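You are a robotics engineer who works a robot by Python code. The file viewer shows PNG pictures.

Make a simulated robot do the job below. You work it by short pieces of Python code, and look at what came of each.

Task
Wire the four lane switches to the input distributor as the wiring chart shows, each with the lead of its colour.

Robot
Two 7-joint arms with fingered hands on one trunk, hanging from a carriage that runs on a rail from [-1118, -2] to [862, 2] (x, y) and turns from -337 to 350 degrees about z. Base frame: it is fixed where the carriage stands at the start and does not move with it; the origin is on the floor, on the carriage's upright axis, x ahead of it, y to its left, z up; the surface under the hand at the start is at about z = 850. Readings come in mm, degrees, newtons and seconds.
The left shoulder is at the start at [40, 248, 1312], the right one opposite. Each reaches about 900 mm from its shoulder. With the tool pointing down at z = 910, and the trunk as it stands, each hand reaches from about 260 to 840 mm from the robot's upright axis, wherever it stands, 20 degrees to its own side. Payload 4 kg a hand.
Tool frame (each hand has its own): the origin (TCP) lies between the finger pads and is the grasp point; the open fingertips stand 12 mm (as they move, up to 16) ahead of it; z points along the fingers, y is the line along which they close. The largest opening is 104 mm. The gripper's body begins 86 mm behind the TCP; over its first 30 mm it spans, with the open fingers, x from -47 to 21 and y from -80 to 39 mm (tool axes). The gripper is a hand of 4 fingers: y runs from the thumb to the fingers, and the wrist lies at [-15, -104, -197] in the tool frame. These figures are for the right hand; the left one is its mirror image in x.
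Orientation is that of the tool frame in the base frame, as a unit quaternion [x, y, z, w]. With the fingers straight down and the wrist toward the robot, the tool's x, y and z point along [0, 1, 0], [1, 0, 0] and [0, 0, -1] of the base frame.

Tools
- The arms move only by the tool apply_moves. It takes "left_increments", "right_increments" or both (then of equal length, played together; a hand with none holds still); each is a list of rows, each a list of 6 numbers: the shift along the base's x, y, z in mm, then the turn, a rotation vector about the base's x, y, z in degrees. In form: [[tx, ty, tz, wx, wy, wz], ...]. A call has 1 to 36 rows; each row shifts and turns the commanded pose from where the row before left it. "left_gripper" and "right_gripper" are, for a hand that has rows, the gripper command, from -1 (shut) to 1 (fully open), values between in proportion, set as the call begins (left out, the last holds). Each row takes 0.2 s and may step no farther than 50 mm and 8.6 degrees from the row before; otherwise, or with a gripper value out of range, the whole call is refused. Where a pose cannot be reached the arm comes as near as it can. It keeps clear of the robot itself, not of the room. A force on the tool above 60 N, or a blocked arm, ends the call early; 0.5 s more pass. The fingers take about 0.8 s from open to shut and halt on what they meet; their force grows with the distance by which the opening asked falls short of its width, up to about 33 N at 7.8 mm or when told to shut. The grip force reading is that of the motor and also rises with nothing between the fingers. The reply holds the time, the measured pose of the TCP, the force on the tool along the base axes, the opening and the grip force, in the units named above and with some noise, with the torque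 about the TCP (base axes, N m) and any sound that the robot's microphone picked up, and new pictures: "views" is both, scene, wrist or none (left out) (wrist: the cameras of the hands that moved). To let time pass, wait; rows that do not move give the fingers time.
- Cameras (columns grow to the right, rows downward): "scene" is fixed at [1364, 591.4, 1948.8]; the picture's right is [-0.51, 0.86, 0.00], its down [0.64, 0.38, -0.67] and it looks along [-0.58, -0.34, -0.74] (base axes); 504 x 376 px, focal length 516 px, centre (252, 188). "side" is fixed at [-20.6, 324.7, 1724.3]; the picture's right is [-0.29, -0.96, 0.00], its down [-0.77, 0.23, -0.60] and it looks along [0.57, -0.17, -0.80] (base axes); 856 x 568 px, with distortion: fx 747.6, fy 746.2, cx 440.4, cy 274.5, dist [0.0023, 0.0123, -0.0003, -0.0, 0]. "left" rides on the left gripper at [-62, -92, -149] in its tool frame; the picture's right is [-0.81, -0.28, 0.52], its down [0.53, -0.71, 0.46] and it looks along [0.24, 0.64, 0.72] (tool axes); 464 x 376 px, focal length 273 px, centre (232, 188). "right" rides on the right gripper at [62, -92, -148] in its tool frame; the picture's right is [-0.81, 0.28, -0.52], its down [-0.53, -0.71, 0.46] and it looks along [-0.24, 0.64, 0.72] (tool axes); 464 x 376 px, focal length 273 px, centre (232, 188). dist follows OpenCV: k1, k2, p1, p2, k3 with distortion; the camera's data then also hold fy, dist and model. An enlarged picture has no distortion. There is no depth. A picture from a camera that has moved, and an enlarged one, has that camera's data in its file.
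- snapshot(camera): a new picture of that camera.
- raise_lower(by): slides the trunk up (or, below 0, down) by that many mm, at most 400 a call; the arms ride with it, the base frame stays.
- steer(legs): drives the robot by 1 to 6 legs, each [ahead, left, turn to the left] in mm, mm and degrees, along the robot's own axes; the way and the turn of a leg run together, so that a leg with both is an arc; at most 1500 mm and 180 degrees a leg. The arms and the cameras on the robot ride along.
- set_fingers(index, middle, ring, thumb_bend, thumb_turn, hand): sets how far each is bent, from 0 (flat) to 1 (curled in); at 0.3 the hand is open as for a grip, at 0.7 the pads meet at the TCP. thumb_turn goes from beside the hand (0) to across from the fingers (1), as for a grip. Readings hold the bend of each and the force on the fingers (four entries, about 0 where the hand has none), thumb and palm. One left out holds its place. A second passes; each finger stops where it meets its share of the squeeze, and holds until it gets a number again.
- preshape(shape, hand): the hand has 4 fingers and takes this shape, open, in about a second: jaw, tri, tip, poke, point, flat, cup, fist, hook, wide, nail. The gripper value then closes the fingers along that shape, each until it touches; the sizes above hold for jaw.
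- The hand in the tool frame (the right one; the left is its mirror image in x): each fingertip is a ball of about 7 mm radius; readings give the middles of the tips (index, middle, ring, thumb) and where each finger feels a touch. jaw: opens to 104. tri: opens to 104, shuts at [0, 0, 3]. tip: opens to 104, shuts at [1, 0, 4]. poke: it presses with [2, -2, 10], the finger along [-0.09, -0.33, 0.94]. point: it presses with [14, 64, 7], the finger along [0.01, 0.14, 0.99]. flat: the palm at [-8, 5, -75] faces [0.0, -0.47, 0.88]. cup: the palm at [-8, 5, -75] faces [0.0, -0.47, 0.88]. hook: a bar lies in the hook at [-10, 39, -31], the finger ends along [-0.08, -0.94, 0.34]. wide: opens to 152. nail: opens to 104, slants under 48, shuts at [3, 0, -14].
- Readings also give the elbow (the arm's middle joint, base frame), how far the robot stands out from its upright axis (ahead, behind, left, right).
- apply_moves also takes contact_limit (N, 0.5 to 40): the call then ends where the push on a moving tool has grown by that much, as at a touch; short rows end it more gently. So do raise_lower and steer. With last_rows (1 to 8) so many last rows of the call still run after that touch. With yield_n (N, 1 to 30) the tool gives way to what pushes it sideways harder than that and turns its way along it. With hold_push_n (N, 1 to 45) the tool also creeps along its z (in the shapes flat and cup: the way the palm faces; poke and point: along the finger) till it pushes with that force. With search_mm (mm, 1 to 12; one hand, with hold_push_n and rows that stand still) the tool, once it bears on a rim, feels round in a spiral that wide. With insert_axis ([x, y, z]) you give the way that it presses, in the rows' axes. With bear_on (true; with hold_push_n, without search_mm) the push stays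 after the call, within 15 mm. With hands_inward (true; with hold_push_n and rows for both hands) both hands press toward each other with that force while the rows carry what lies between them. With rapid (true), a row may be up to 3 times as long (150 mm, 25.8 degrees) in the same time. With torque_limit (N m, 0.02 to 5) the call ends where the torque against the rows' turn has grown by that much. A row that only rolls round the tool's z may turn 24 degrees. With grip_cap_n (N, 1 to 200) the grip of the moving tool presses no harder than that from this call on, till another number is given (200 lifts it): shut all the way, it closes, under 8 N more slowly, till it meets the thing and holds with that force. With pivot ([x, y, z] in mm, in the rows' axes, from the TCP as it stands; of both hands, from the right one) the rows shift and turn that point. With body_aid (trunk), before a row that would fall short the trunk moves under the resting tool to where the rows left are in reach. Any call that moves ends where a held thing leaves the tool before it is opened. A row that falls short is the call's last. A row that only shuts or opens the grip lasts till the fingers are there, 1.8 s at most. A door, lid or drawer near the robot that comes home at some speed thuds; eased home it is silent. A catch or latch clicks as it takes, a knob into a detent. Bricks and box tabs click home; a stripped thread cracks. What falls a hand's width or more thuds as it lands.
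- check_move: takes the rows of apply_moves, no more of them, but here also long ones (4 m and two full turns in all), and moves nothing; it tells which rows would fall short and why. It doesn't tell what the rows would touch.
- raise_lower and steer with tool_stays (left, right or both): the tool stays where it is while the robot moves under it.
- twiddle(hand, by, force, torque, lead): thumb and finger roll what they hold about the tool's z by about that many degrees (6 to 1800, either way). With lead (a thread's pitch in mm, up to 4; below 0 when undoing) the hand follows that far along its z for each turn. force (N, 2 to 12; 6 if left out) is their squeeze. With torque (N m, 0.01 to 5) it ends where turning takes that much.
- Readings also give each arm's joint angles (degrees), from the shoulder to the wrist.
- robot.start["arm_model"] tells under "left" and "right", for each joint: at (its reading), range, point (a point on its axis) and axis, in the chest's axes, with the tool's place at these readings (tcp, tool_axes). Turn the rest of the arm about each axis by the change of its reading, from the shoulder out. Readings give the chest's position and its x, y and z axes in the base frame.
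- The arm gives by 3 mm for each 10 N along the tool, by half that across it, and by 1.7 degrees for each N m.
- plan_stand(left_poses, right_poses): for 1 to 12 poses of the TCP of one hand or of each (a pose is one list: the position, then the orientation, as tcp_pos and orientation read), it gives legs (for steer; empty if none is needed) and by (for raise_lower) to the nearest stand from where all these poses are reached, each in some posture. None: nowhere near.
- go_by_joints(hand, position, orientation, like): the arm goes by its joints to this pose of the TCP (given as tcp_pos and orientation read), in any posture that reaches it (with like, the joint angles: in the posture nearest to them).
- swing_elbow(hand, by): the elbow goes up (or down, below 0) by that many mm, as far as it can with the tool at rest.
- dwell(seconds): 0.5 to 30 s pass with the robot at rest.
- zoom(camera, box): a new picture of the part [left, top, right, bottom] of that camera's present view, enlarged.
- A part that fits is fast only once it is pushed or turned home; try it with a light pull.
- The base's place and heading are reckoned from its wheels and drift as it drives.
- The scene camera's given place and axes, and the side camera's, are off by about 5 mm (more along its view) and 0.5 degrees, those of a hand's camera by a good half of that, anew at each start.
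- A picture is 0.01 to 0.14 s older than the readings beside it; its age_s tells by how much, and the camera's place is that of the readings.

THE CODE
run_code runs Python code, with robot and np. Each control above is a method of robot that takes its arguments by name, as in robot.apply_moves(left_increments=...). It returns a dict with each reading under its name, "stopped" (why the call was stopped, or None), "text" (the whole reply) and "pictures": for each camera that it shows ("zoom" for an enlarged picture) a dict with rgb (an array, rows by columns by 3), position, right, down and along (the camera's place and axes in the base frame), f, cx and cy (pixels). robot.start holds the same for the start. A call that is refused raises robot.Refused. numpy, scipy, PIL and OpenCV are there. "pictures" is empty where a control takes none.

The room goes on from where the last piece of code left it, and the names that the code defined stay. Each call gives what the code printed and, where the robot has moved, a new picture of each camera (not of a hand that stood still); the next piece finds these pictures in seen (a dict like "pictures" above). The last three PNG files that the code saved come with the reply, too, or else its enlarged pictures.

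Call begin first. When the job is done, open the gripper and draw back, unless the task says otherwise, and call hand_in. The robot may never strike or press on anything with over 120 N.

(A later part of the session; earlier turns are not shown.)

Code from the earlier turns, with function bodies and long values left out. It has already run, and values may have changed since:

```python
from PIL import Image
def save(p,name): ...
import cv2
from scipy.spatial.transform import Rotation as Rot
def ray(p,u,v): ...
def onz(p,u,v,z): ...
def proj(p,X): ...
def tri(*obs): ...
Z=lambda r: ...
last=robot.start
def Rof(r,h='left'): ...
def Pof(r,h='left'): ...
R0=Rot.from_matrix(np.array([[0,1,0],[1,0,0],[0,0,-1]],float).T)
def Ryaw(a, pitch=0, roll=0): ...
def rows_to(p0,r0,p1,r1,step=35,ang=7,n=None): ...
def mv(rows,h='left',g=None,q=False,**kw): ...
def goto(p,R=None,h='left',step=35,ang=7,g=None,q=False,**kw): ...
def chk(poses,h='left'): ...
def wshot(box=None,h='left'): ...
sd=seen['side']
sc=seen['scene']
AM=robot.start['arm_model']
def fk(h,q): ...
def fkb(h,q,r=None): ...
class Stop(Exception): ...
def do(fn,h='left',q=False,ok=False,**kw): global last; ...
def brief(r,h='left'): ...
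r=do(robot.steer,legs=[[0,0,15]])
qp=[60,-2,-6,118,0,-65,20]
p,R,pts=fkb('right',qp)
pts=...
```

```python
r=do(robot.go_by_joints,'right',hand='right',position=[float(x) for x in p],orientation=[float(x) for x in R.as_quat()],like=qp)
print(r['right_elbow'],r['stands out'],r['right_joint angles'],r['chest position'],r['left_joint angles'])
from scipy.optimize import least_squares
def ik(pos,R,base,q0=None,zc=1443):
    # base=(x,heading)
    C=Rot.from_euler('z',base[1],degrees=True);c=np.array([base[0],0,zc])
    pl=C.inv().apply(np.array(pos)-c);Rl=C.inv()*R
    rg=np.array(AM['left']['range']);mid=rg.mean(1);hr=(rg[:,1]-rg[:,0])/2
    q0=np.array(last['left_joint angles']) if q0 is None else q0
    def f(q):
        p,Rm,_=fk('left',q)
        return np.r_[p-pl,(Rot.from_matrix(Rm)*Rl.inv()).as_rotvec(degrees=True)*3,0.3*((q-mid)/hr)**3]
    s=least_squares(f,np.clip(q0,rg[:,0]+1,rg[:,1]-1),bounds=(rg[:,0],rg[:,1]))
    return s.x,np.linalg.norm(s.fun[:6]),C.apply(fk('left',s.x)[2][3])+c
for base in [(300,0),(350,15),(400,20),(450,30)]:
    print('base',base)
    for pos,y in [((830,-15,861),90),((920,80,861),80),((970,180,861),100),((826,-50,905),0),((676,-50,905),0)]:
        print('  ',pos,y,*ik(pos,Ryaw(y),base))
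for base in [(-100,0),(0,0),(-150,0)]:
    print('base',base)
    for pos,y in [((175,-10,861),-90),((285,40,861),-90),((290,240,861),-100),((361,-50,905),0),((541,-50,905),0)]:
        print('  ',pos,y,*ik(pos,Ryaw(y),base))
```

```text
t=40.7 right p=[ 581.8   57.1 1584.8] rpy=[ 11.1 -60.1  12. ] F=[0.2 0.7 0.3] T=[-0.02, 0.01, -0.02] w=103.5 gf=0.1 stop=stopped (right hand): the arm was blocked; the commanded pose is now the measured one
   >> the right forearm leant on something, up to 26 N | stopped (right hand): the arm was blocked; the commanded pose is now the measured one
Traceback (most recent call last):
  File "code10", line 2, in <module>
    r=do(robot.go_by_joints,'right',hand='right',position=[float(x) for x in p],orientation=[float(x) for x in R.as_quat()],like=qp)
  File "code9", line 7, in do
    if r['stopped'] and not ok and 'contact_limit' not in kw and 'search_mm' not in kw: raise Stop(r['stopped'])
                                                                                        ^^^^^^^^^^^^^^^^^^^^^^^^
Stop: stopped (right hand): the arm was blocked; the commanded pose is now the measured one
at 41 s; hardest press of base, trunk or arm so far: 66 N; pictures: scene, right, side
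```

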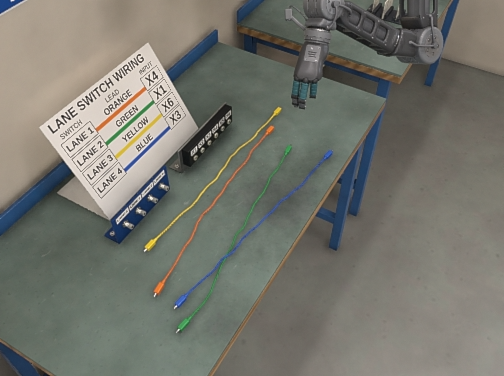

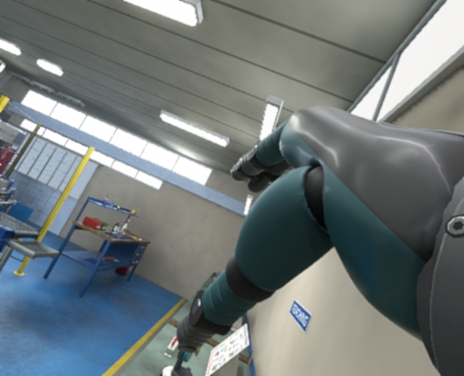

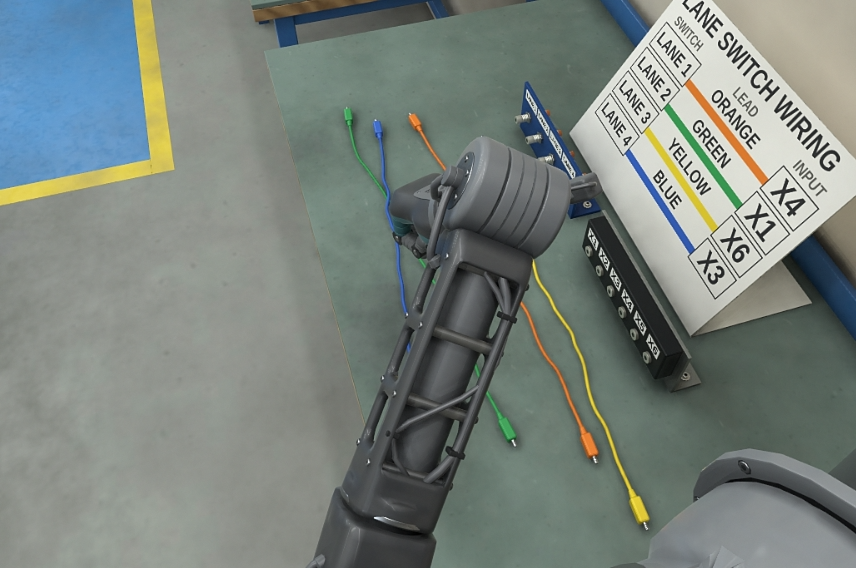

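```python
print(last['text'])
print(fkb('right',last['right_joint angles']))
```

```text
clock: 40.7
left_tcp_pos: [416.4, 184.4, 1130.6]
left_orientation: [0.609, 0.794, 0.0, 0.0]
left_force: [0.6, 0.7, 0.3]
left_torque: [0.0, 0.02, 0.02]
left_width: 32.4
left_grasp_force: 0.0
left_shape: tri
left_bend: [0.58, 0.58, 0.95, 0.58, 1.0]
left_finger forces: [0.1, 0.0, 0.0, 0.0, 0.0, 0.1]
left_fingertips: [[-7.6, 21.9, 3.8], [8.7, 21.7, 3.8], [25.5, -6.7, -56.2], [0.3, -23.8, 3.4]]
left_joint angles: [19.6, 18.7, -41.6, 125.7, 1.8, -100.5, 45.2]
left_elbow: [77.4, 361.5, 1152.6]
right_tcp_pos: [581.8, 57.1, 1584.8]
right_orientation: [0.504, 0.7, 0.44, 0.248]
right_force: [0.2, 0.7, 0.3]
right_torque: [-0.02, 0.01, -0.02]
right_width: 103.5
right_grasp_force: 0.1
right_shape: jaw
right_bend: [0.3, 0.3, 0.3, 0.3, 0.97]
right_finger forces: [0.0, 0.0, 0.1, 0.0, 0.1, 0.0]
right_fingertips: [[6.5, 57.6, 2.9], [-10.9, 58.1, 3.7], [-28.4, 59.0, 0.9], [0.3, -59.6, 1.7]]
right_joint angles: [74.8, 36.8, -47.7, 125.1, 8.3, -78.1, 62.5]
right_elbow: [408.8, -331.0, 1385.0]
the right forearm leant on something, up to 26 N
trunk travel left (down, up): [-561.0, 202.0]
robot x, y, heading: [-1.5, -1.4, 15.0]
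stands out: [621.0, 94.0, 408.0, 504.0]
chest position: [0.8, 1.0, 1439.0]
chest axes: [[0.9657, 0.2595, 0.0001], [-0.2595, 0.9657, 0.0002], [-0.0001, -0.0002, 1.0]]
hardest press of base, trunk or arm so far: 66 N
stops so far: 2
stopped (right hand): the arm was blocked; the commanded pose is now the measured one
(array([ 582.7,   57.6, 1582.5]), Rotation.from_matrix(array([[-0.4,  0.5,  0.8],
                            [ 0.9,  0.1,  0.4],
                            [ 0.1,  0.9, -0.5]])), array([[  85.2, -159.1, 1439. ],
       [ 103.9, -228.4, 1439. ],
       [ 191.6, -265.1, 1418.5],
       [ 409.7, -328.6, 1387.3],
       [ 421.1, -233.7, 1454.1],
       [ 381.2,  -39.3, 1587.2],
       [ 432.1,  -19.8, 1594.4]]))
at 41 s; hardest press of base, trunk or arm so far: 66 N; pictures: none, as the robot has not moved
```

```python
r=do(robot.steer,legs=[[0,0,25]],q=True)
print(r['right_elbow'],r['stands out'],r['robot x, y, heading'])
for i in range(3):
    r=do(robot.swing_elbow,'right',hand='right',by=-45)
    print(r['right_elbow'],r['stands out'],r['right_joint angles'])
    if r['stands out'][3]<335: break
```

```text
[510.2, -120.9, 1387.9] [621.0, 94.0, 408.0, 503.0] [-0.5, -3.4, 40.3]
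t=43.3 right p=[ 502.7  297.9 1583.8] rpy=[ 11.  -59.9  37.3] F=[ 0.1 -1.   0. ] T=[-0.02, 0.05, -0.02] w=103.5 gf=0.1 stop=None
[489.4, -88.1, 1340.8] [621.0, 94.0, 407.0, 462.0] [65.4, 28.1, -37.5, 125.1, 3.8, -79.4, 51.3]
t=44.3 right p=[ 502.7  297.8 1583.8] rpy=[ 11.  -59.9  37.3] F=[ 0.1  0.6 -0.5] T=[0.01, 0.0, 0.0] w=103.5 gf=0.1 stop=None
[460.8, -45.3, 1294.4] [621.0, 94.0, 407.0, 404.0] [57.7, 17.4, -28.9, 125.2, -1.3, -79.6, 39.2]
t=45.5 right p=[ 503.4  297.6 1583.1] rpy=[ 11.  -59.9  37.3] F=[-0.4  0.   0. ] T=[0.0, 0.05, 0.03] w=103.5 gf=0.0 stop=None
[379.9, 21.8, 1252.3] [621.0, 94.0, 407.0, 307.0] [49.6, -1.6, -18.5, 125.1, -9.1, -78.0, 19.6]
at 46 s; hardest press of base, trunk or arm so far: 66 N; pictures: scene, right, left, side
```

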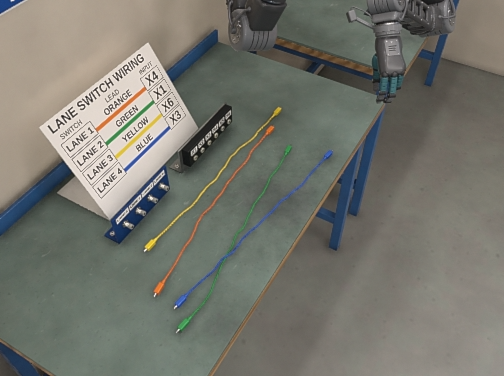

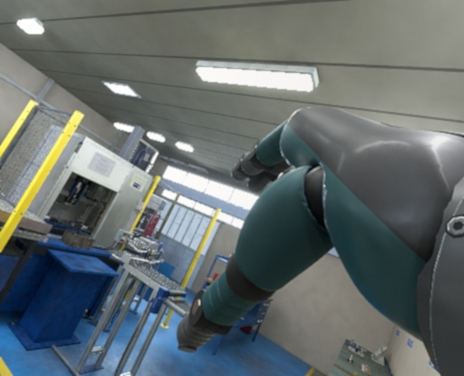

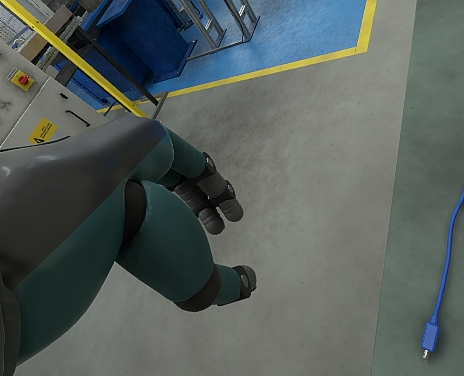

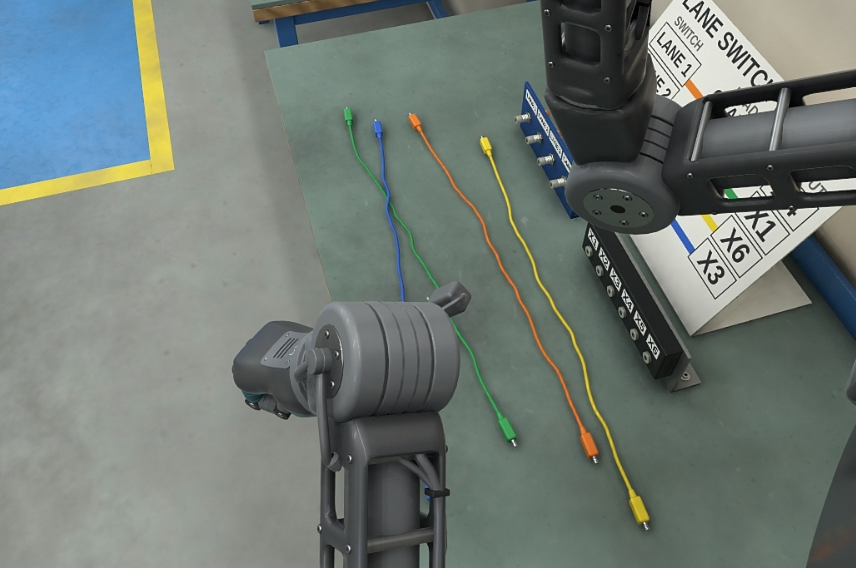

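```python
for d in ([20,0,0],[-20,0,0]):
    r=mv([d+[0,0,0]]*3,q=True);print(r['right_elbow'],r['stands out'],r['chest position'])
r=do(robot.dwell,q=True,seconds=3);print(r['right_elbow'],r['stands out'])
from scipy.optimize import least_squares
def ik(pos,R,base,q0=None,zc=1440):
    C=Rot.from_euler('z',base[1],degrees=True);c=np.array([base[0],0,zc])
    pl=C.inv().apply(np.array(pos)-c);Rl=C.inv()*R
    rg=np.array(AM['left']['range']);mid=rg.mean(1);hr=(rg[:,1]-rg[:,0])/2
    q0=np.array(last['left_joint angles']) if q0 is None else q0
    def f(q):
        p,Rm,_=fk('left',q)
        return np.r_[p-pl,(Rot.from_matrix(Rm)*Rl.inv()).as_rotvec(degrees=True)*3,0.5*((q-mid)/hr)**3]
    s=least_squares(f,np.clip(q0,rg[:,0]+1,rg[:,1]-1),bounds=(rg[:,0],rg[:,1]),max_nfev=60)
    return s.x,round(np.linalg.norm(s.fun[:6]),1),C.apply(fk('left',s.x)[2][3])+c
for base in [(400,0),(450,15),(520,30)]:
    print('base',base)
    for pos,y in [((830,-15,861),90),((920,80,861),80),((970,180,861),100),((826,-50,905),0),((676,-50,905),0)]:
        print('  ',pos,y,*ik(pos,Ryaw(y),base))
for base in [(-100,0),(0,0),(100,0)]:
    print('base',base)
    for pos,y in [((175,-10,861),-90),((285,40,861),-90),((290,240,861),-100),((361,-50,905),0),((541,-50,905),0)]:
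        print('  ',pos,y,*ik(pos,Ryaw(y),base))
```

```text
[381.3, 20.2, 1249.3] [621.0, 94.0, 364.0, 307.0] [0.7, -0.4, 1439.2]
[381.3, 20.2, 1249.3] [621.0, 94.0, 405.0, 307.0] [0.8, -0.4, 1439.2]
[381.3, 20.2, 1249.3] [621.0, 94.0, 405.0, 307.0]
base (400, 0)
   (830, -15, 861) 90 [  26.7  -17.8  -49.9   44.3  -14.  -103.2  139.3] 0.0 [ 593.1  126.8 1179.3]
   (920, 80, 861) 80 [ 32.4  -7.1 -48.6  46.  -11.2 -94.3 123.5] 0.0 [ 627.9  185.1 1181.4]
   (970, 180, 861) 100 [ 51.5  -8.4 -66.4  13.5  22.  -83.6 134.1] 0.1 [ 695.6  172.9 1252.4]
   (826, -50, 905) 0 [ 19.    9.7 -65.8  89.7 -13.  -73.8  69.3] 0.0 [ 557.4  275.3 1137.2]
   (676, -50, 905) 0 [ -2.1  12.7 -67.6 105.2 -31.8 -79.3  70.9] 0.0 [ 439.8  291.9 1117.1]
base (450, 15)
   (830, -15, 861) 90 [  36.4  -23.   -90.    40.2   20.7 -100.2  150.1] 2.2 [ 628.7  144.4 1209.3]
   (920, 80, 861) 80 [ 31.6 -18.8 -57.9  38.8 -14.  -91.  122.3] 0.0 [ 622.6  169.6 1194.2]
   (970, 180, 861) 100 [ 47.2 -23.  -43.1  10.5 -11.2 -80.6 130.2] 8.1 [ 682.6  168.3 1258.9]
   (826, -50, 905) 0 [ 19.    2.5 -76.   87.1 -14.3 -72.   65.6] 0.0 [ 537.3  264.1 1134.6]
   (676, -50, 905) 0 [ -8.5   9.1 -71.9 103.8 -37.1 -72.9  61. ] 0.0 [ 381.2  261.6 1117.2]
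base (520, 30)
   (830, -15, 861) 90 [  22.2  -23.   -90.    52.     1.4 -104.2  143.8] 8.2 [ 601.7  154.8 1174.6]
   (920, 80, 861) 80 [ 27.1 -21.3 -75.5  45.3  -9.8 -93.3 122.8] 0.0 [ 624.1  178.5 1184. ]
   (970, 180, 861) 100 [ 45.5 -23.  -90.   26.3  25.1 -86.4 136. ] 6.8 [ 685.   202.9 1239.1]
   (826, -50, 905) 0 [  7.7  -0.6 -79.3  90.1 -21.9 -68.9  54.6] 0.0 [ 489.7  230.4 1119.6]
   (676, -50, 905) 0 [-14.8  12.7 -78.7 106.4 -41.3 -67.4  54.2] 0.0 [ 343.1  232.8 1126.1]
base (-100, 0)
   (175, -10, 861) -90 [ 12.4  29.9 -65.  100.1  47.2 -47.6 -39.6] 0.0 [  16.3  385.9 1154.6]
   (285, 40, 861) -90 [ 23.4  29.7 -61.9  86.5  66.8 -49.3 -55.7] 0.0 [  70.4  385.6 1174.8]
   (290, 240, 861) -100 [ 18.7  46.6 -50.2  82.7  89.7 -60.4 -91. ] 0.0 [  35.7  467.6 1218.7]
   (361, -50, 905) 0 [ 23.1   8.2 -65.2  84.3  -9.7 -71.3  68.2] 0.0 [  79.5  267.  1146.1]
   (541, -50, 905) 0 [ 46.2  -9.9 -60.6  34.3   4.3 -47.5  58.1] 0.0 [ 177.8  166.  1232.9]
base (0, 0)
   (175, -10, 861) -90 [  2.   34.4 -68.4 110.1  32.  -45.  -30. ] 0.0 [  61.   407.7 1156.6]
   (285, 40, 861) -90 [ 11.5  36.4 -62.  102.1  54.  -46.4 -45.7] 0.0 [ 109.4  418.9 1171.2]
   (290, 240, 861) -100 [  5.6  57.5 -50.2  99.5  87.8 -50.1 -86.8] 0.0 [  78.4  509.1 1248.4]
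   (361, -50, 905) 0 [ 10.1  11.4 -66.3  97.8 -20.6 -77.2  70. ] 0.0 [ 108.9  284.7 1123.6]
   (541, -50, 905) 0 [ 34.1   4.1 -66.4  68.7  -1.1 -63.8  67. ] 0.0 [ 232.8  243.  1177.4]
base (100, 0)
   (175, -10, 861) -90 [ -6.1  37.6 -75.5 115.2  13.8 -41.4 -17.9] 0.0 [ 118.2  422.7 1165.6]
   (285, 40, 861) -90 [  1.9  42.1 -66.4 112.6  39.  -41.6 -34.8] 0.0 [ 161.1  444.6 1180.8]
   (290, 240, 861) -100 [  0.1  68.4 -60.5 111.2  85.6 -34.6 -83.7] 0.0 [ 155.4  540.1 1295.8]
   (361, -50, 905) 0 [ -3.5  13.2 -68.6 106.1 -33.4 -79.8  71.7] 0.0 [ 131.2  294.4 1117.5]
   (541, -50, 905) 0 [ 21.3   9.3 -66.1  87.4 -11.2 -72.9  69.4] 0.0 [ 269.3  273.1 1141.9]
at 51 s; hardest press of base, trunk or arm so far: 66 N; pictures: scene, side
```

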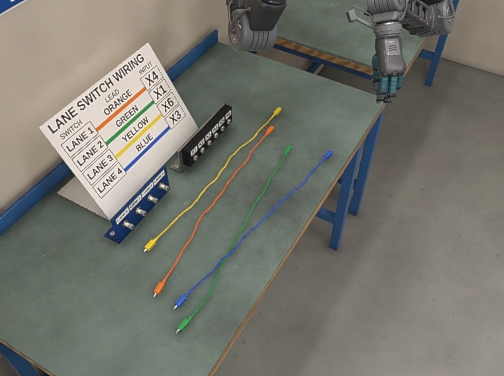

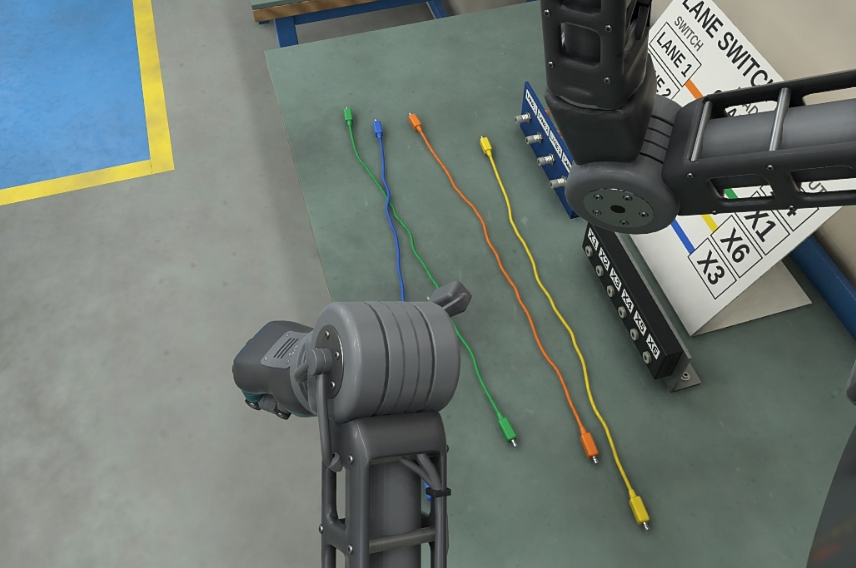

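```python
def do(fn,h='left',q=False,ok=False,**kw):
    global last
    r=fn(**kw); last=r
    if not q or r['stopped']: brief(r,h)
    e=r['right_elbow']
    if e[1]<-285 or e[2]<1205: raise Stop(f'right elbow {e}')
    if r['stopped'] and not ok and 'contact_limit' not in kw and 'search_mm' not in kw: raise Stop(r['stopped'])
    return r
r=do(robot.steer,legs=[[0,0,-40.3]])
print(r['right_elbow'],r['stands out'],r['robot x, y, heading'])
def camtool(p):
    Ri=p['R'].inv()
    return Ri.apply(p['position']-p['tcp']),Ri.apply(p['right']),Ri.apply(p['along'])
for pos in ([450,70,1130],[420,40,1000],[400,0,950]):
    r=goto(pos,Ryaw(0));print(r['right_elbow'],r['chest position'],r['left_elbow'])
    for i in range(3):
        v=wshot();a,b,c=camtool(v);print(a,np.round(b*1000),np.round(c*1000))
    r=do(robot.dwell,seconds=0.5)
```

```text
t=52.8 left p=[ 450.2   60.4 1131.9] rpy=[ 0.  0. -1.] F=[-0.6  0.4  0.3] T=[-0.02, 0.0, 0.01] w=32.4 gf=0.0 stop=None
[303.1, -234.0, 1252.6] [621.0, 94.0, 405.0, 307.0] [-1.7, 1.9, -1.0]
t=53.3 left p=[ 450.8   72.  1130.1] rpy=[0. 0. 0.] F=[-0.3 -0.3  0.4] T=[0.01, 0.04, -0.02] w=32.4 gf=0.1 stop=None
[303.1, -234.0, 1252.6] [0.8, -0.3, 1439.2] [167.3, 332.7, 1151.6]
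[ -62.2  -93.6 -147.6] [-810. -276.  517.] [243. 645. 725.]
[ -62.2  -93.6 -147.6] [-810. -276.  517.] [243. 645. 725.]
[ -62.2  -93.6 -147.6] [-810. -276.  517.] [243. 645. 725.]
t=53.8 left p=[ 450.7   71.7 1130. ] rpy=[0. 0. 0.] F=[-0.2 -0.7 -0.4] T=[-0.01, 0.01, 0.0] w=32.4 gf=0.1 stop=None
t=55.2 left p=[419.2  40.7 998.9] rpy=[ 0.1 -0.1 -0. ] F=[ 0.3  0.4 -0.3] T=[-0.02, -0.02, 0.0] w=32.4 gf=0.1 stop=None
[303.1, -234.0, 1252.6] [0.9, -0.3, 1439.3] [112.1, 338.5, 1132.4]
[ -61.2  -93.5 -146.8] [-811. -276.  516.] [244. 643. 726.]
[ -61.2  -93.5 -146.8] [-811. -276.  516.] [244. 643. 726.]
[ -61.2  -93.5 -146.8] [-811. -276.  516.] [244. 643. 726.]
t=55.7 left p=[419.3  40.8 999.1] rpy=[0. 0. 0.] F=[-1.   0.4  0.6] T=[0.01, -0.02, -0.01] w=32.4 gf=0.0 stop=None
t=56.6 left p=[400.    0.7 950.5] rpy=[ 0.1 -0.1 -0. ] F=[-0.3  0.7  1.1] T=[0.02, -0.02, 0.0] w=32.4 gf=0.0 stop=None
[301.3, -234.9, 1253.7] [0.9, -0.3, 1439.3] [101.2, 303.9, 1122.3]
[ -62.8  -93.1 -147.3] [-811. -275.  516.] [244. 643. 726.]
[ -62.8  -93.1 -147.3] [-811. -275.  516.] [244. 643. 726.]
[ -62.8  -93.1 -147.3] [-811. -275.  516.] [244. 643. 726.]
t=57.1 left p=[399.8   0.9 950.7] rpy=[0. 0. 0.] F=[ 0.1 -1.1  0.9] T=[0.02, 0.03, 0.0] w=32.4 gf=0.0 stop=None
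at 57 s; hardest press of base, trunk or arm so far: 66 N; pictures: scene, right, left, side
```

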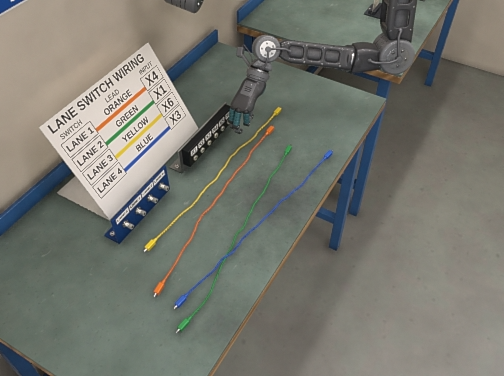

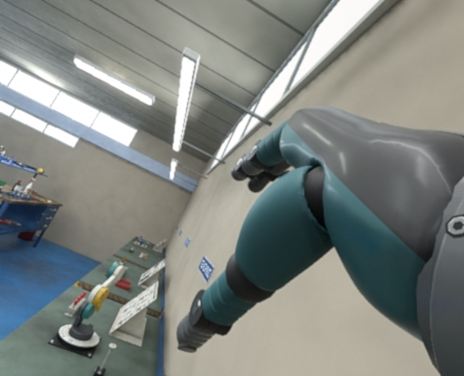

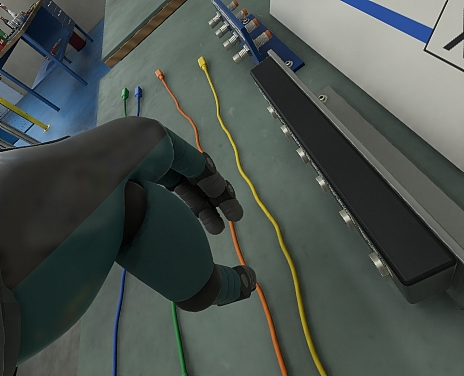

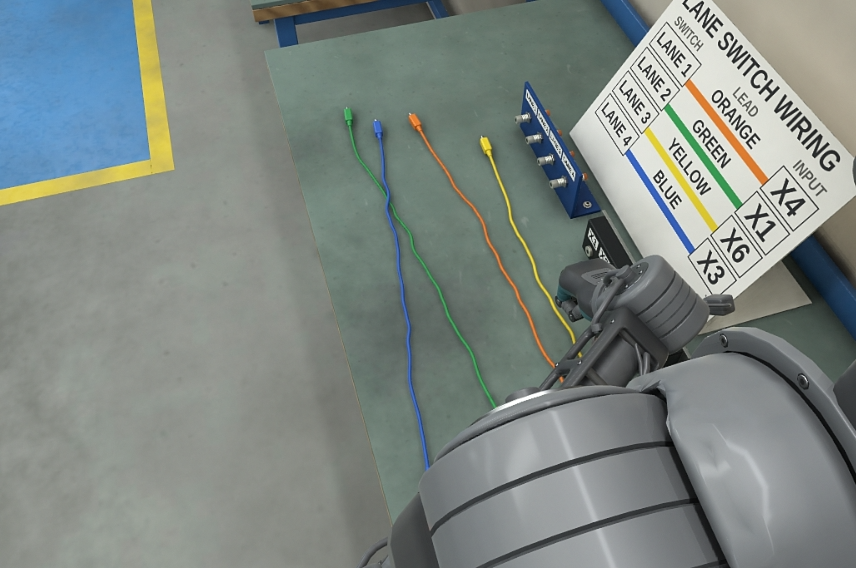

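```python
XS={i+1:np.array([541-36*i,-72.,905.]) for i in range(6)}
def settle(t=0.5): return do(robot.dwell,q=True,seconds=t)
def zoomat(X,half=16,full=None,cam='left'):
    uv=proj(full,X);d=(np.array(X)-full['position'])@full['along']
    hw=max(half*full['f']/d,full['rgb'].shape[0]/12)
    H,W=full['rgb'].shape[:2]
    if d<0 or not(8<uv[0]<W-8 and 8<uv[1]<H-8): return None
    hx=hw*W/H
    cx=np.clip(uv[0],hx,W-hx);cy=np.clip(uv[1],hw,H-hw)
    box=[int(round(x)) for x in (cx-hx,cy-hw,cx+hx,cy+hw)]
    p=dict(robot.zoom(camera=cam,box=box)['pictures']['zoom']);p['tcp']=Pof(last);p['R']=Rof(last)
    return p
def projN(p,X):
    d=X-p['position'];z=d@p['along']
    return np.stack([p['cx']+p['f']*(d@p['right'])/z,p['cy']+p.get('fy',p['f'])*(d@p['down'])/z],-1)
def rect(p,C,e1,e2,half=15,s=6,half2=None):
    half2=half2 or half
    a=(np.arange(int(2*half*s))+0.5)/s-half;b=(np.arange(int(2*half2*s))+0.5)/s-half2
    X=np.array(C,float)+a[None,:,None]*np.array(e1,float)+b[:,None,None]*np.array(e2,float)
    uv=projN(p,X).astype(np.float32)-0.5
    return cv2.remap(p['rgb'],uv[...,0],uv[...,1],cv2.INTER_CUBIC)
def montage(ims,nc,name):
    h=max(i.shape[0] for i in ims);w=max(i.shape[1] for i in ims);nr=-(-len(ims)//nc)
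    M=np.zeros((nr*h,nc*w,3),np.uint8)
    for k,i in enumerate(ims): M[k//nc*h:k//nc*h+i.shape[0],k%nc*w:k%nc*w+i.shape[1]]=i
    Image.fromarray(M).save(name)
cal=[];fulls=[]
for pos,y in [((400,40,950),0),((380,110,910),-10),((420,70,910),-45),((480,40,910),-90),((560,60,930),-90)]:
    goto(pos,Ryaw(y),q=True);r=settle();brief(r)
    f=wshot();fulls.append(f)
    for k,X in XS.items():
        p=zoomat(X,full=f)
        if p is not None: cal.append((len(fulls)-1,k,p))
montage([f['rgb'] for f in fulls],3,'f.png')
ims=[]
for vi,k,p in cal:
    im=rect(p,XS[k],[-1,0,0],[0,0,-1],15,5).copy();cv2.putText(im,f'{vi}:{k}',(2,14),0,0.5,(255,255,0),1);ims.append(im)
montage(ims,6,'m.png')
```

```text
t=58.4 left p=[400.3  37.7 950.5] rpy=[0. 0. 0.] F=[-0.3  0.4  0.1] T=[0.0, 0.03, 0.02] w=32.4 gf=0.0 stop=None
t=59.9 left p=[379.7 110.2 909.3] rpy=[ 0.2 -0.1 -9.8] F=[ 0.  -0.6 -0.4] T=[0.01, -0.01, -0.01] w=32.4 gf=0.1 stop=None
t=62.1 left p=[419.7  70.4 908.3] rpy=[ -0.2   0.1 -45.3] F=[-0.2  0.2  0.1] T=[0.03, 0.0, 0.02] w=32.4 gf=0.0 stop=None
t=64.5 left p=[480.7  40.7 912.3] rpy=[  0.1   0.1 -89.9] F=[ 0.1 -0.3  0.1] T=[0.01, -0.02, 0.0] w=32.4 gf=0.2 stop=None
t=66.2 left p=[560.3  58.9 928.9] rpy=[ -0.5   0.  -90. ] F=[-0.5  0.7  0.1] T=[-0.05, -0.03, -0.03] w=32.4 gf=0.0 stop=None
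at 66 s; hardest press of base, trunk or arm so far: 66 N; pictures: scene, left, side, f.png, m.png
```

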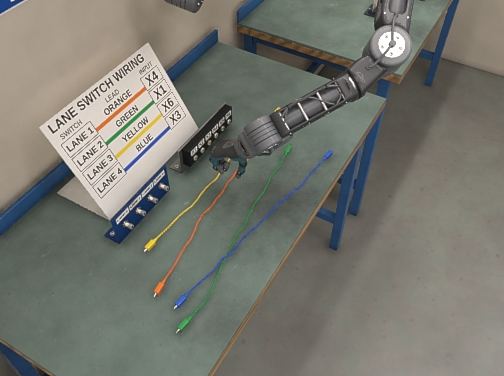

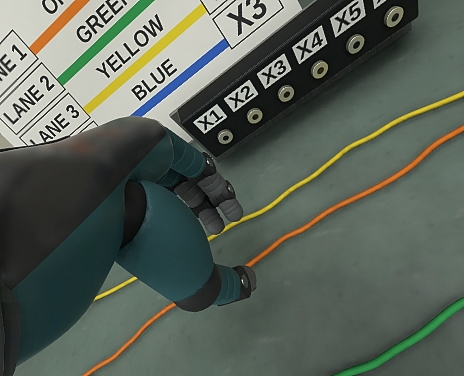

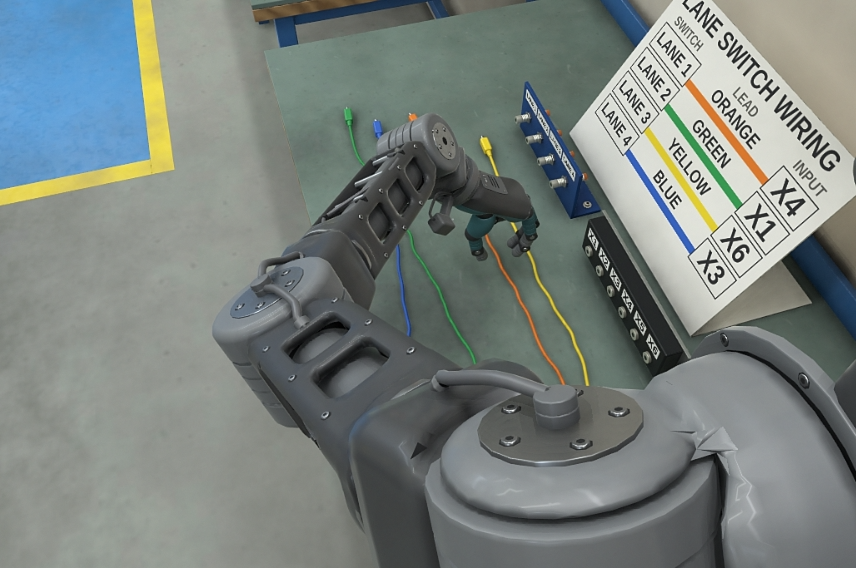

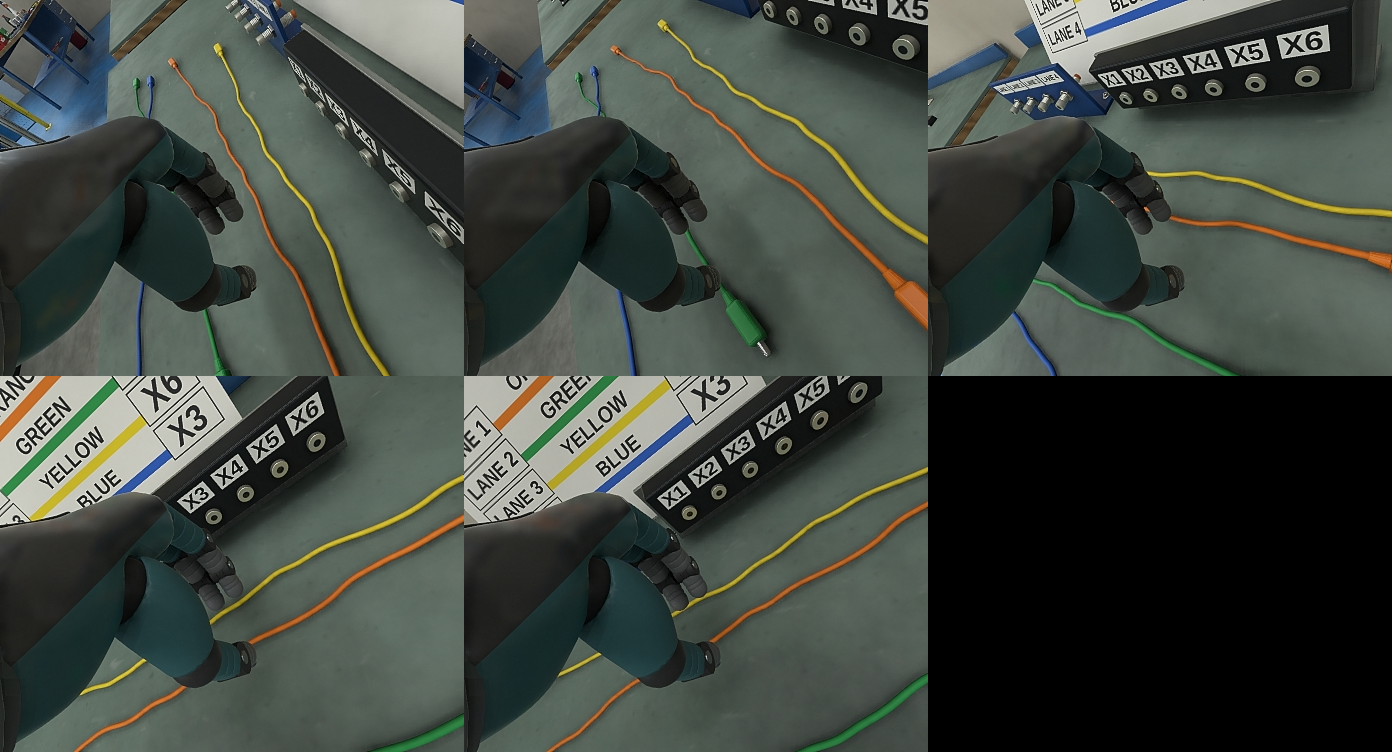

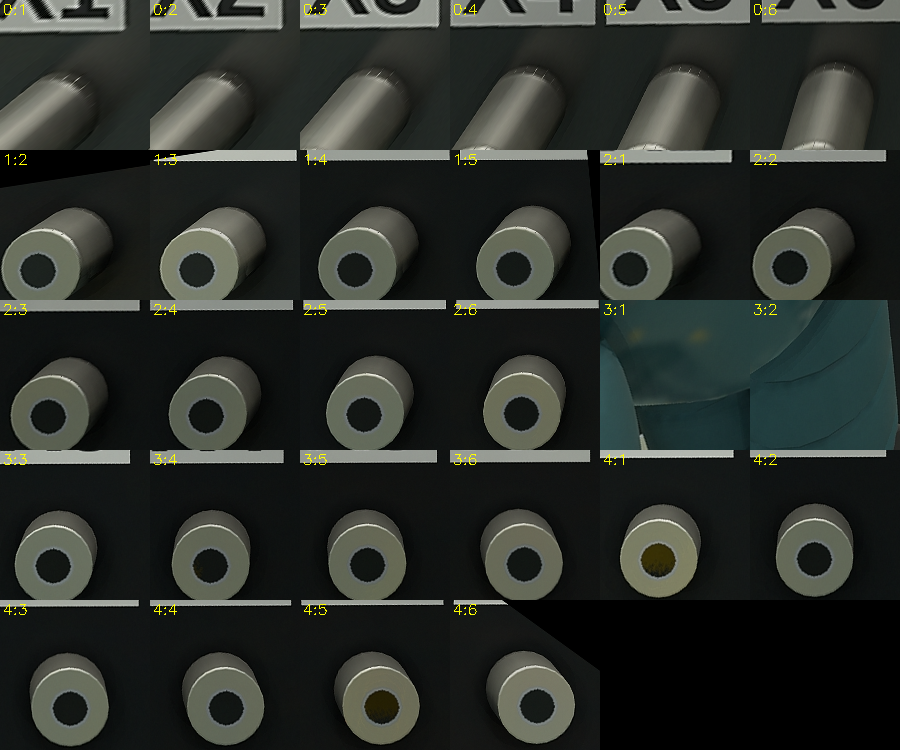

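```python
def find_hole(p,C,half=16,s=8,rh=3.5,ro=7.0):
    im=rect(p,C,[-1,0,0],[0,0,-1],half,s);g=cv2.GaussianBlur(cv2.cvtColor(im,cv2.COLOR_RGB2GRAY).astype(np.float32),(0,0),1)
    n=int((ro-0.5)*s);yy,xx=np.mgrid[-n:n+1,-n:n+1];rr=np.hypot(xx,yy)/s
    T=np.where(rr<rh,-1/np.sum(rr<rh),np.where(rr<ro-1,1/np.sum((rr>=rh)&(rr<ro-1)),0)).astype(np.float32)
    sc=cv2.filter2D(g,-1,T,borderType=cv2.BORDER_REPLICATE);j,i=np.unravel_index(sc.argmax(),sc.shape)
    c=np.array([i,j],float)
    for it in range(3):
        th=np.linspace(0,2*np.pi,48,endpoint=False);rs=np.arange(2.2*s,4.8*s,0.25)
        P=cv2.remap(g,(c[0]+np.cos(th)[:,None]*rs).astype(np.float32),(c[1]+np.sin(th)[:,None]*rs).astype(np.float32),cv2.INTER_LINEAR)
        re=rs[np.gradient(P,axis=1).argmax(1)]
        A=np.c_[np.ones(48),np.cos(th),np.sin(th)];w=np.ones(48)
        for _ in range(4):
            k=np.linalg.lstsq(A*w[:,None],re*w,rcond=None)[0];w=1/np.sqrt(1+((re-A@k)/1.0)**2)
        c+=k[1:]
    X=np.array(C)+np.array([-1,0,0])*((c[0]+.5)/s-half)+np.array([0,0,-1])*((c[1]+.5)/s-half)
    im=im.copy();cv2.circle(im,(int(round(c[0])),int(round(c[1]))),int(k[0]),(255,0,0),1)
    return X,float(sc.max()),k[0]/s,im
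obs=[]
for vi,k,p in cal:
    if vi==0: continue
    X,scv,rad,im=find_hole(p,XS[k]+[2,0,-7])
    if scv>25: obs.append((vi,('X',k),p,proj(p,X)));print(vi,k,X,round(scv),round(rad,2))
def corr(p,h):
    # h: shift in tool frame (3), rotation in tool frame (3, deg)
    R=p['R'];dR=R*Rot.from_rotvec(h[3:6],degrees=True)*R.inv()
    q=dict(p);q['position']=p['position']+R.apply(h[:3])
    for n in('right','down','along'): q[n]=dR.apply(p[n])
    return q
def rowpt(a,k): return np.array([a[0]-a[1]*(k-1),a[2]+a[4]*(k-3.5)*a[1]*-1,a[3]])
def res(x):
    out=[]
    for vi,(t,k),p,uv in obs:
        q=corr(p,x[:6]);X=rowpt(x[6:11],k);d=(X-q['position'])@q['along']
        out+=list((proj(q,X)-uv)*d/q['f']/0.5)
    return np.r_[out,x[:3]/3,x[3:6]/0.3]
s=least_squares(res,np.r_[np.zeros(6),541,36,-72,900,0])
np.set_printoptions(precision=2)
print(s.x,np.sqrt(np.diag(np.linalg.inv(s.jac.T@s.jac))));print((s.fun[:-6]*0.5).reshape(-1,2).T)
```

```text
1 2 [512.4 -72.  895.8] 74 3.43
1 3 [474.6 -72.  896. ] 87 3.41
1 4 [437. -72. 896.] 72 3.42
1 5 [399.3 -72.  896.2] 74 3.41
2 1 [550.  -72.  896.2] 75 3.42
2 2 [512.  -72.  896.5] 72 3.4
2 3 [474.3 -72.  896.6] 70 3.41
2 4 [436.8 -72.  896.8] 69 3.4
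2 5 [399.2 -72.  897. ] 77 3.4
2 6 [361.7 -72.  897.2] 79 3.38
3 3 [473.3 -72.  896.8] 81 3.39
3 4 [435.9 -72.  896.8] 74 3.39
3 5 [398.5 -72.  897. ] 76 3.39
3 6 [361.1 -72.  897.1] 77 3.39
4 1 [544.3 -72.  897.9] 76 3.37
4 2 [507.1 -72.  898.1] 76 3.37
4 3 [469.9 -72.  898.3] 80 3.37
4 4 [432.7 -72.  898.4] 75 3.37
4 5 [395.6 -72.  898.6] 72 3.37
4 6 [358.5 -72.  898.7] 86 3.37
[ -2.1    3.22  -1.22   0.03   0.2    0.16 540.99  36.1  -68.92 903.88  -0.  ] [0.99 0.76 2.98 0.21 0.15 0.21 0.64 0.13 0.28 3.15 0.  ]
[[ 0.06  0.07  0.18  0.16 -0.01 -0.13 -0.18 -0.18 -0.19 -0.11  0.17  0.08  0.07  0.06  0.16  0.1   0.02 -0.1  -0.09 -0.13]
 [-0.59 -0.46 -0.39 -0.2   0.19  0.4   0.45  0.49  0.61  0.72 -0.91 -0.9  -0.83 -0.83  0.13  0.28  0.32  0.39  0.48  0.54]]
at 66 s; hardest press of base, trunk or arm so far: 66 N; pictures: none, as the robot has not moved
```

```python
HE=s.x[:6].copy();XA=s.x[6:11].copy()
mv([[0]*6]*3,g=-0.73,q=True)
ims=[]
P=Pof(last);R=Rof(last)
for cam in('side','scene'):
    f=robot.snapshot(camera=cam)['pictures'][cam]
    p=zoomat(P+[0,0,30],half=75,full=f,cam=cam)
    ims.append(rect(p,P+[0,0,30],R.apply([0,1,0]),[0,0,-1],80,4))
    ims.append(cv2.resize(p['rgb'],(640,int(640*p['rgb'].shape[0]/p['rgb'].shape[1]))))
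montage(ims,2,'m.png')
print(last['left_fingertips'])
mv([[0]*6]*3,g=-0.35,q=True)
r=goto([345,127,905],Ryaw(-88));print(r['left_joint angles'],r['left_elbow'])
```

```text
[[-8.9, 14.1, 3.8], [9.5, 14.2, 3.9], [24.3, -7.5, -55.7], [0.0, -14.6, 2.5]]
t=71.0 left p=[344.  126.7 906.5] rpy=[  0.35   0.11 -88.05] F=[0.1 0.8 0.4] T=[0.01, 0.02, 0.0] w=32.8 gf=0.0 stop=None
[32.5, 53.6, -77.6, 105.8, 75.8, -37.3, -48.4] [172.1, 487.2, 1257.1]
at 71 s; hardest press of base, trunk or arm so far: 66 N; pictures: scene, left, side, m.png
```

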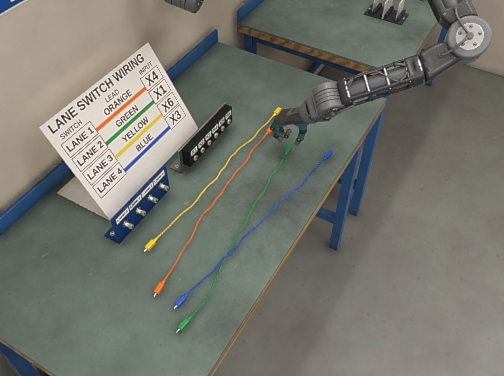

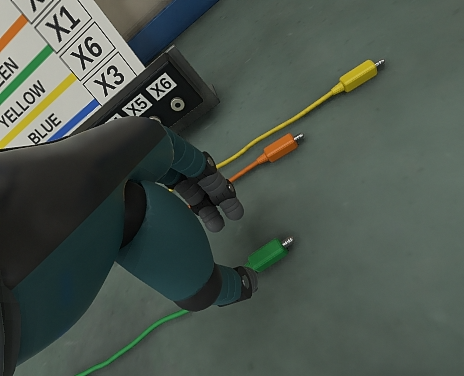

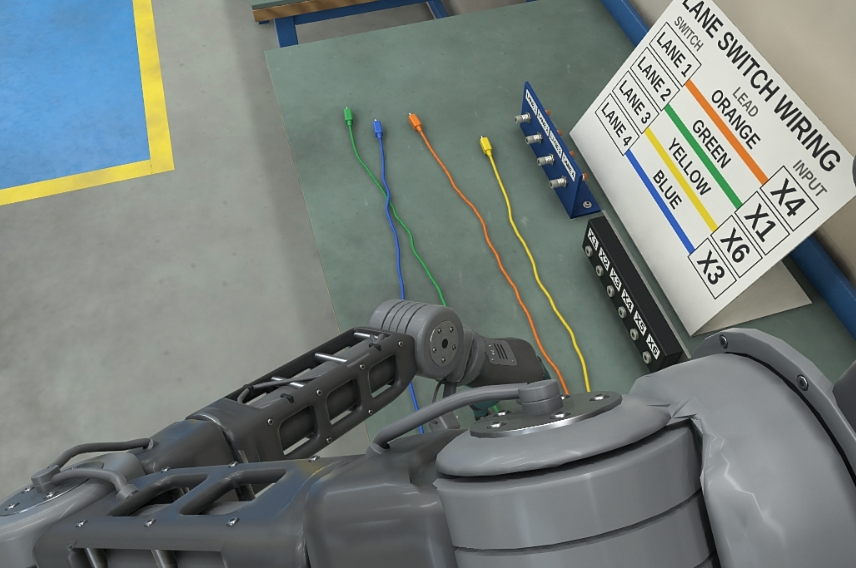

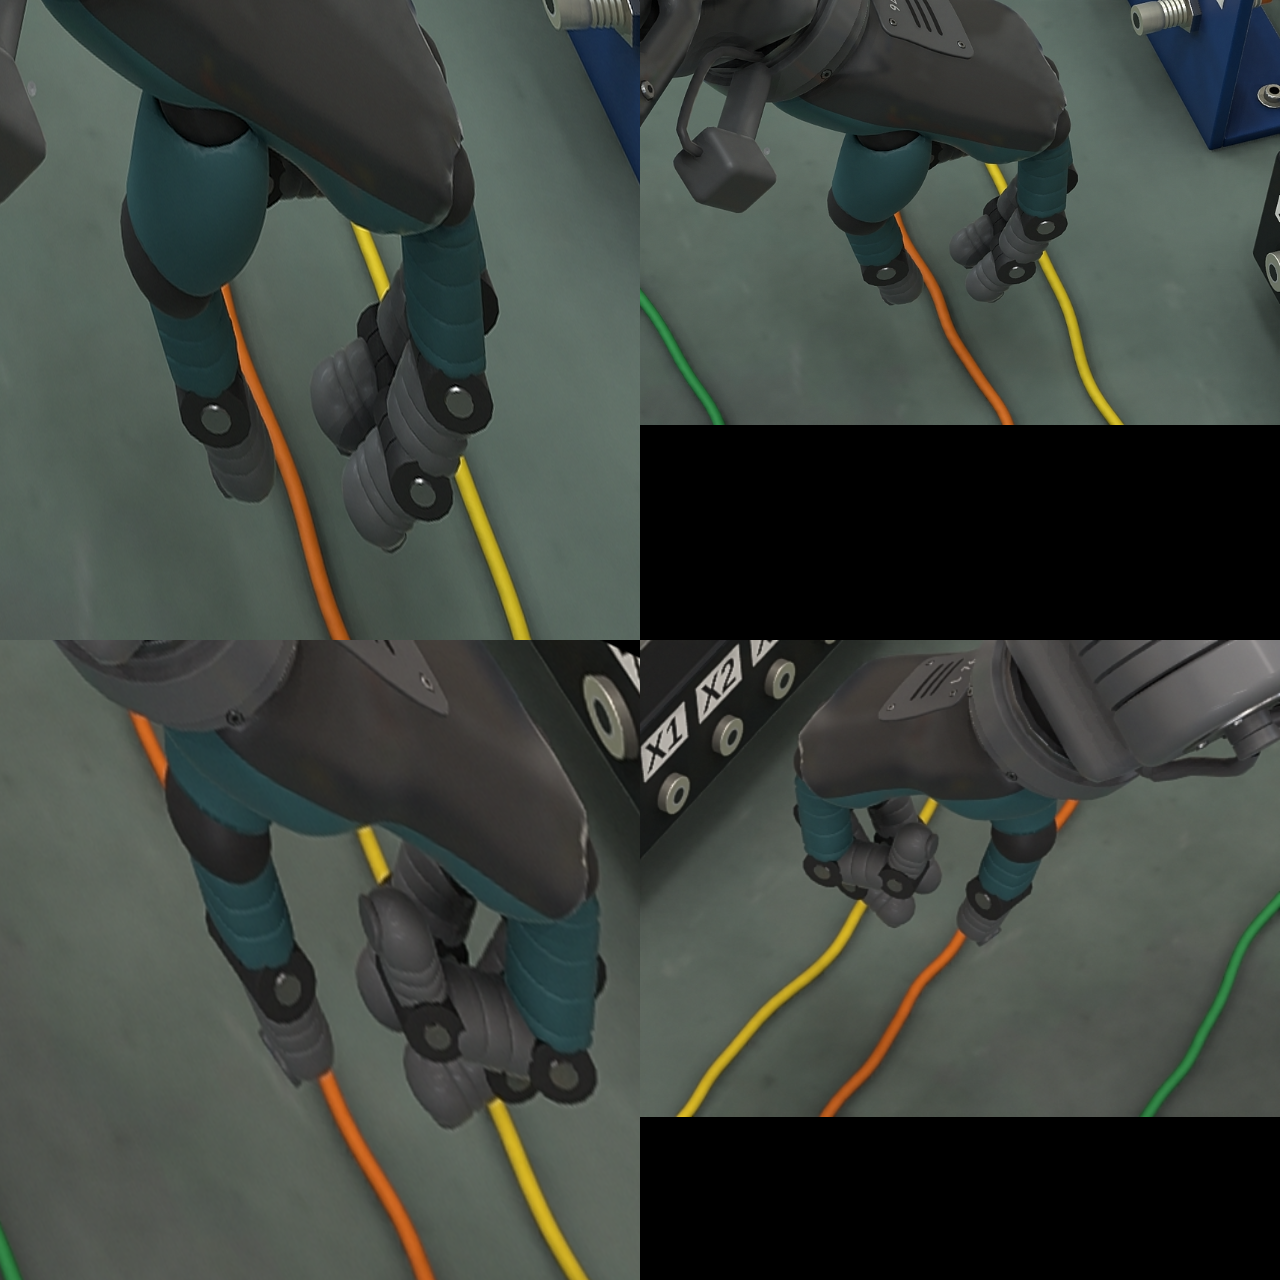

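```python
gv=[]
for pos,y in [((365,127,895),-88),((350,160,895),-25),((350,95,895),-140)]:
    goto(pos,Ryaw(y),q=True);r=settle();brief(r)
    f=wshot();p=zoomat([340,127,857],half=32,full=f);gv.append(p)
montage([cv2.resize(p['rgb'],None,fx=1.5,fy=1.5,interpolation=cv2.INTER_CUBIC) for p in gv]+[rect(corr(gv[0],HE),[340,127,857],[1,0,0],[0,-1,0],40,7)],2,'m.png')
```

```text
t=72.1 left p=[365.  127.5 893.7] rpy=[  0.11  -0.   -87.71] F=[ 0.  -0.3  0.5] T=[0.03, -0.01, 0.01] w=32.8 gf=0.0 stop=None
t=74.8 left p=[350.9 158.1 894.4] rpy=[ -0.25   0.03 -25.  ] F=[ 0.7  1.2 -0.5] T=[-0.02, -0.01, -0.01] w=32.8 gf=0.0 stop=None
t=79.1 left p=[348.8  96.4 895.4] rpy=[   0.24   -0.52 -139.8 ] F=[ 0.4 -0.9 -0.1] T=[0.03, -0.01, -0.03] w=32.8 gf=0.1 stop=None
at 79 s; hardest press of base, trunk or arm so far: 66 N; pictures: scene, left, side, m.png
```

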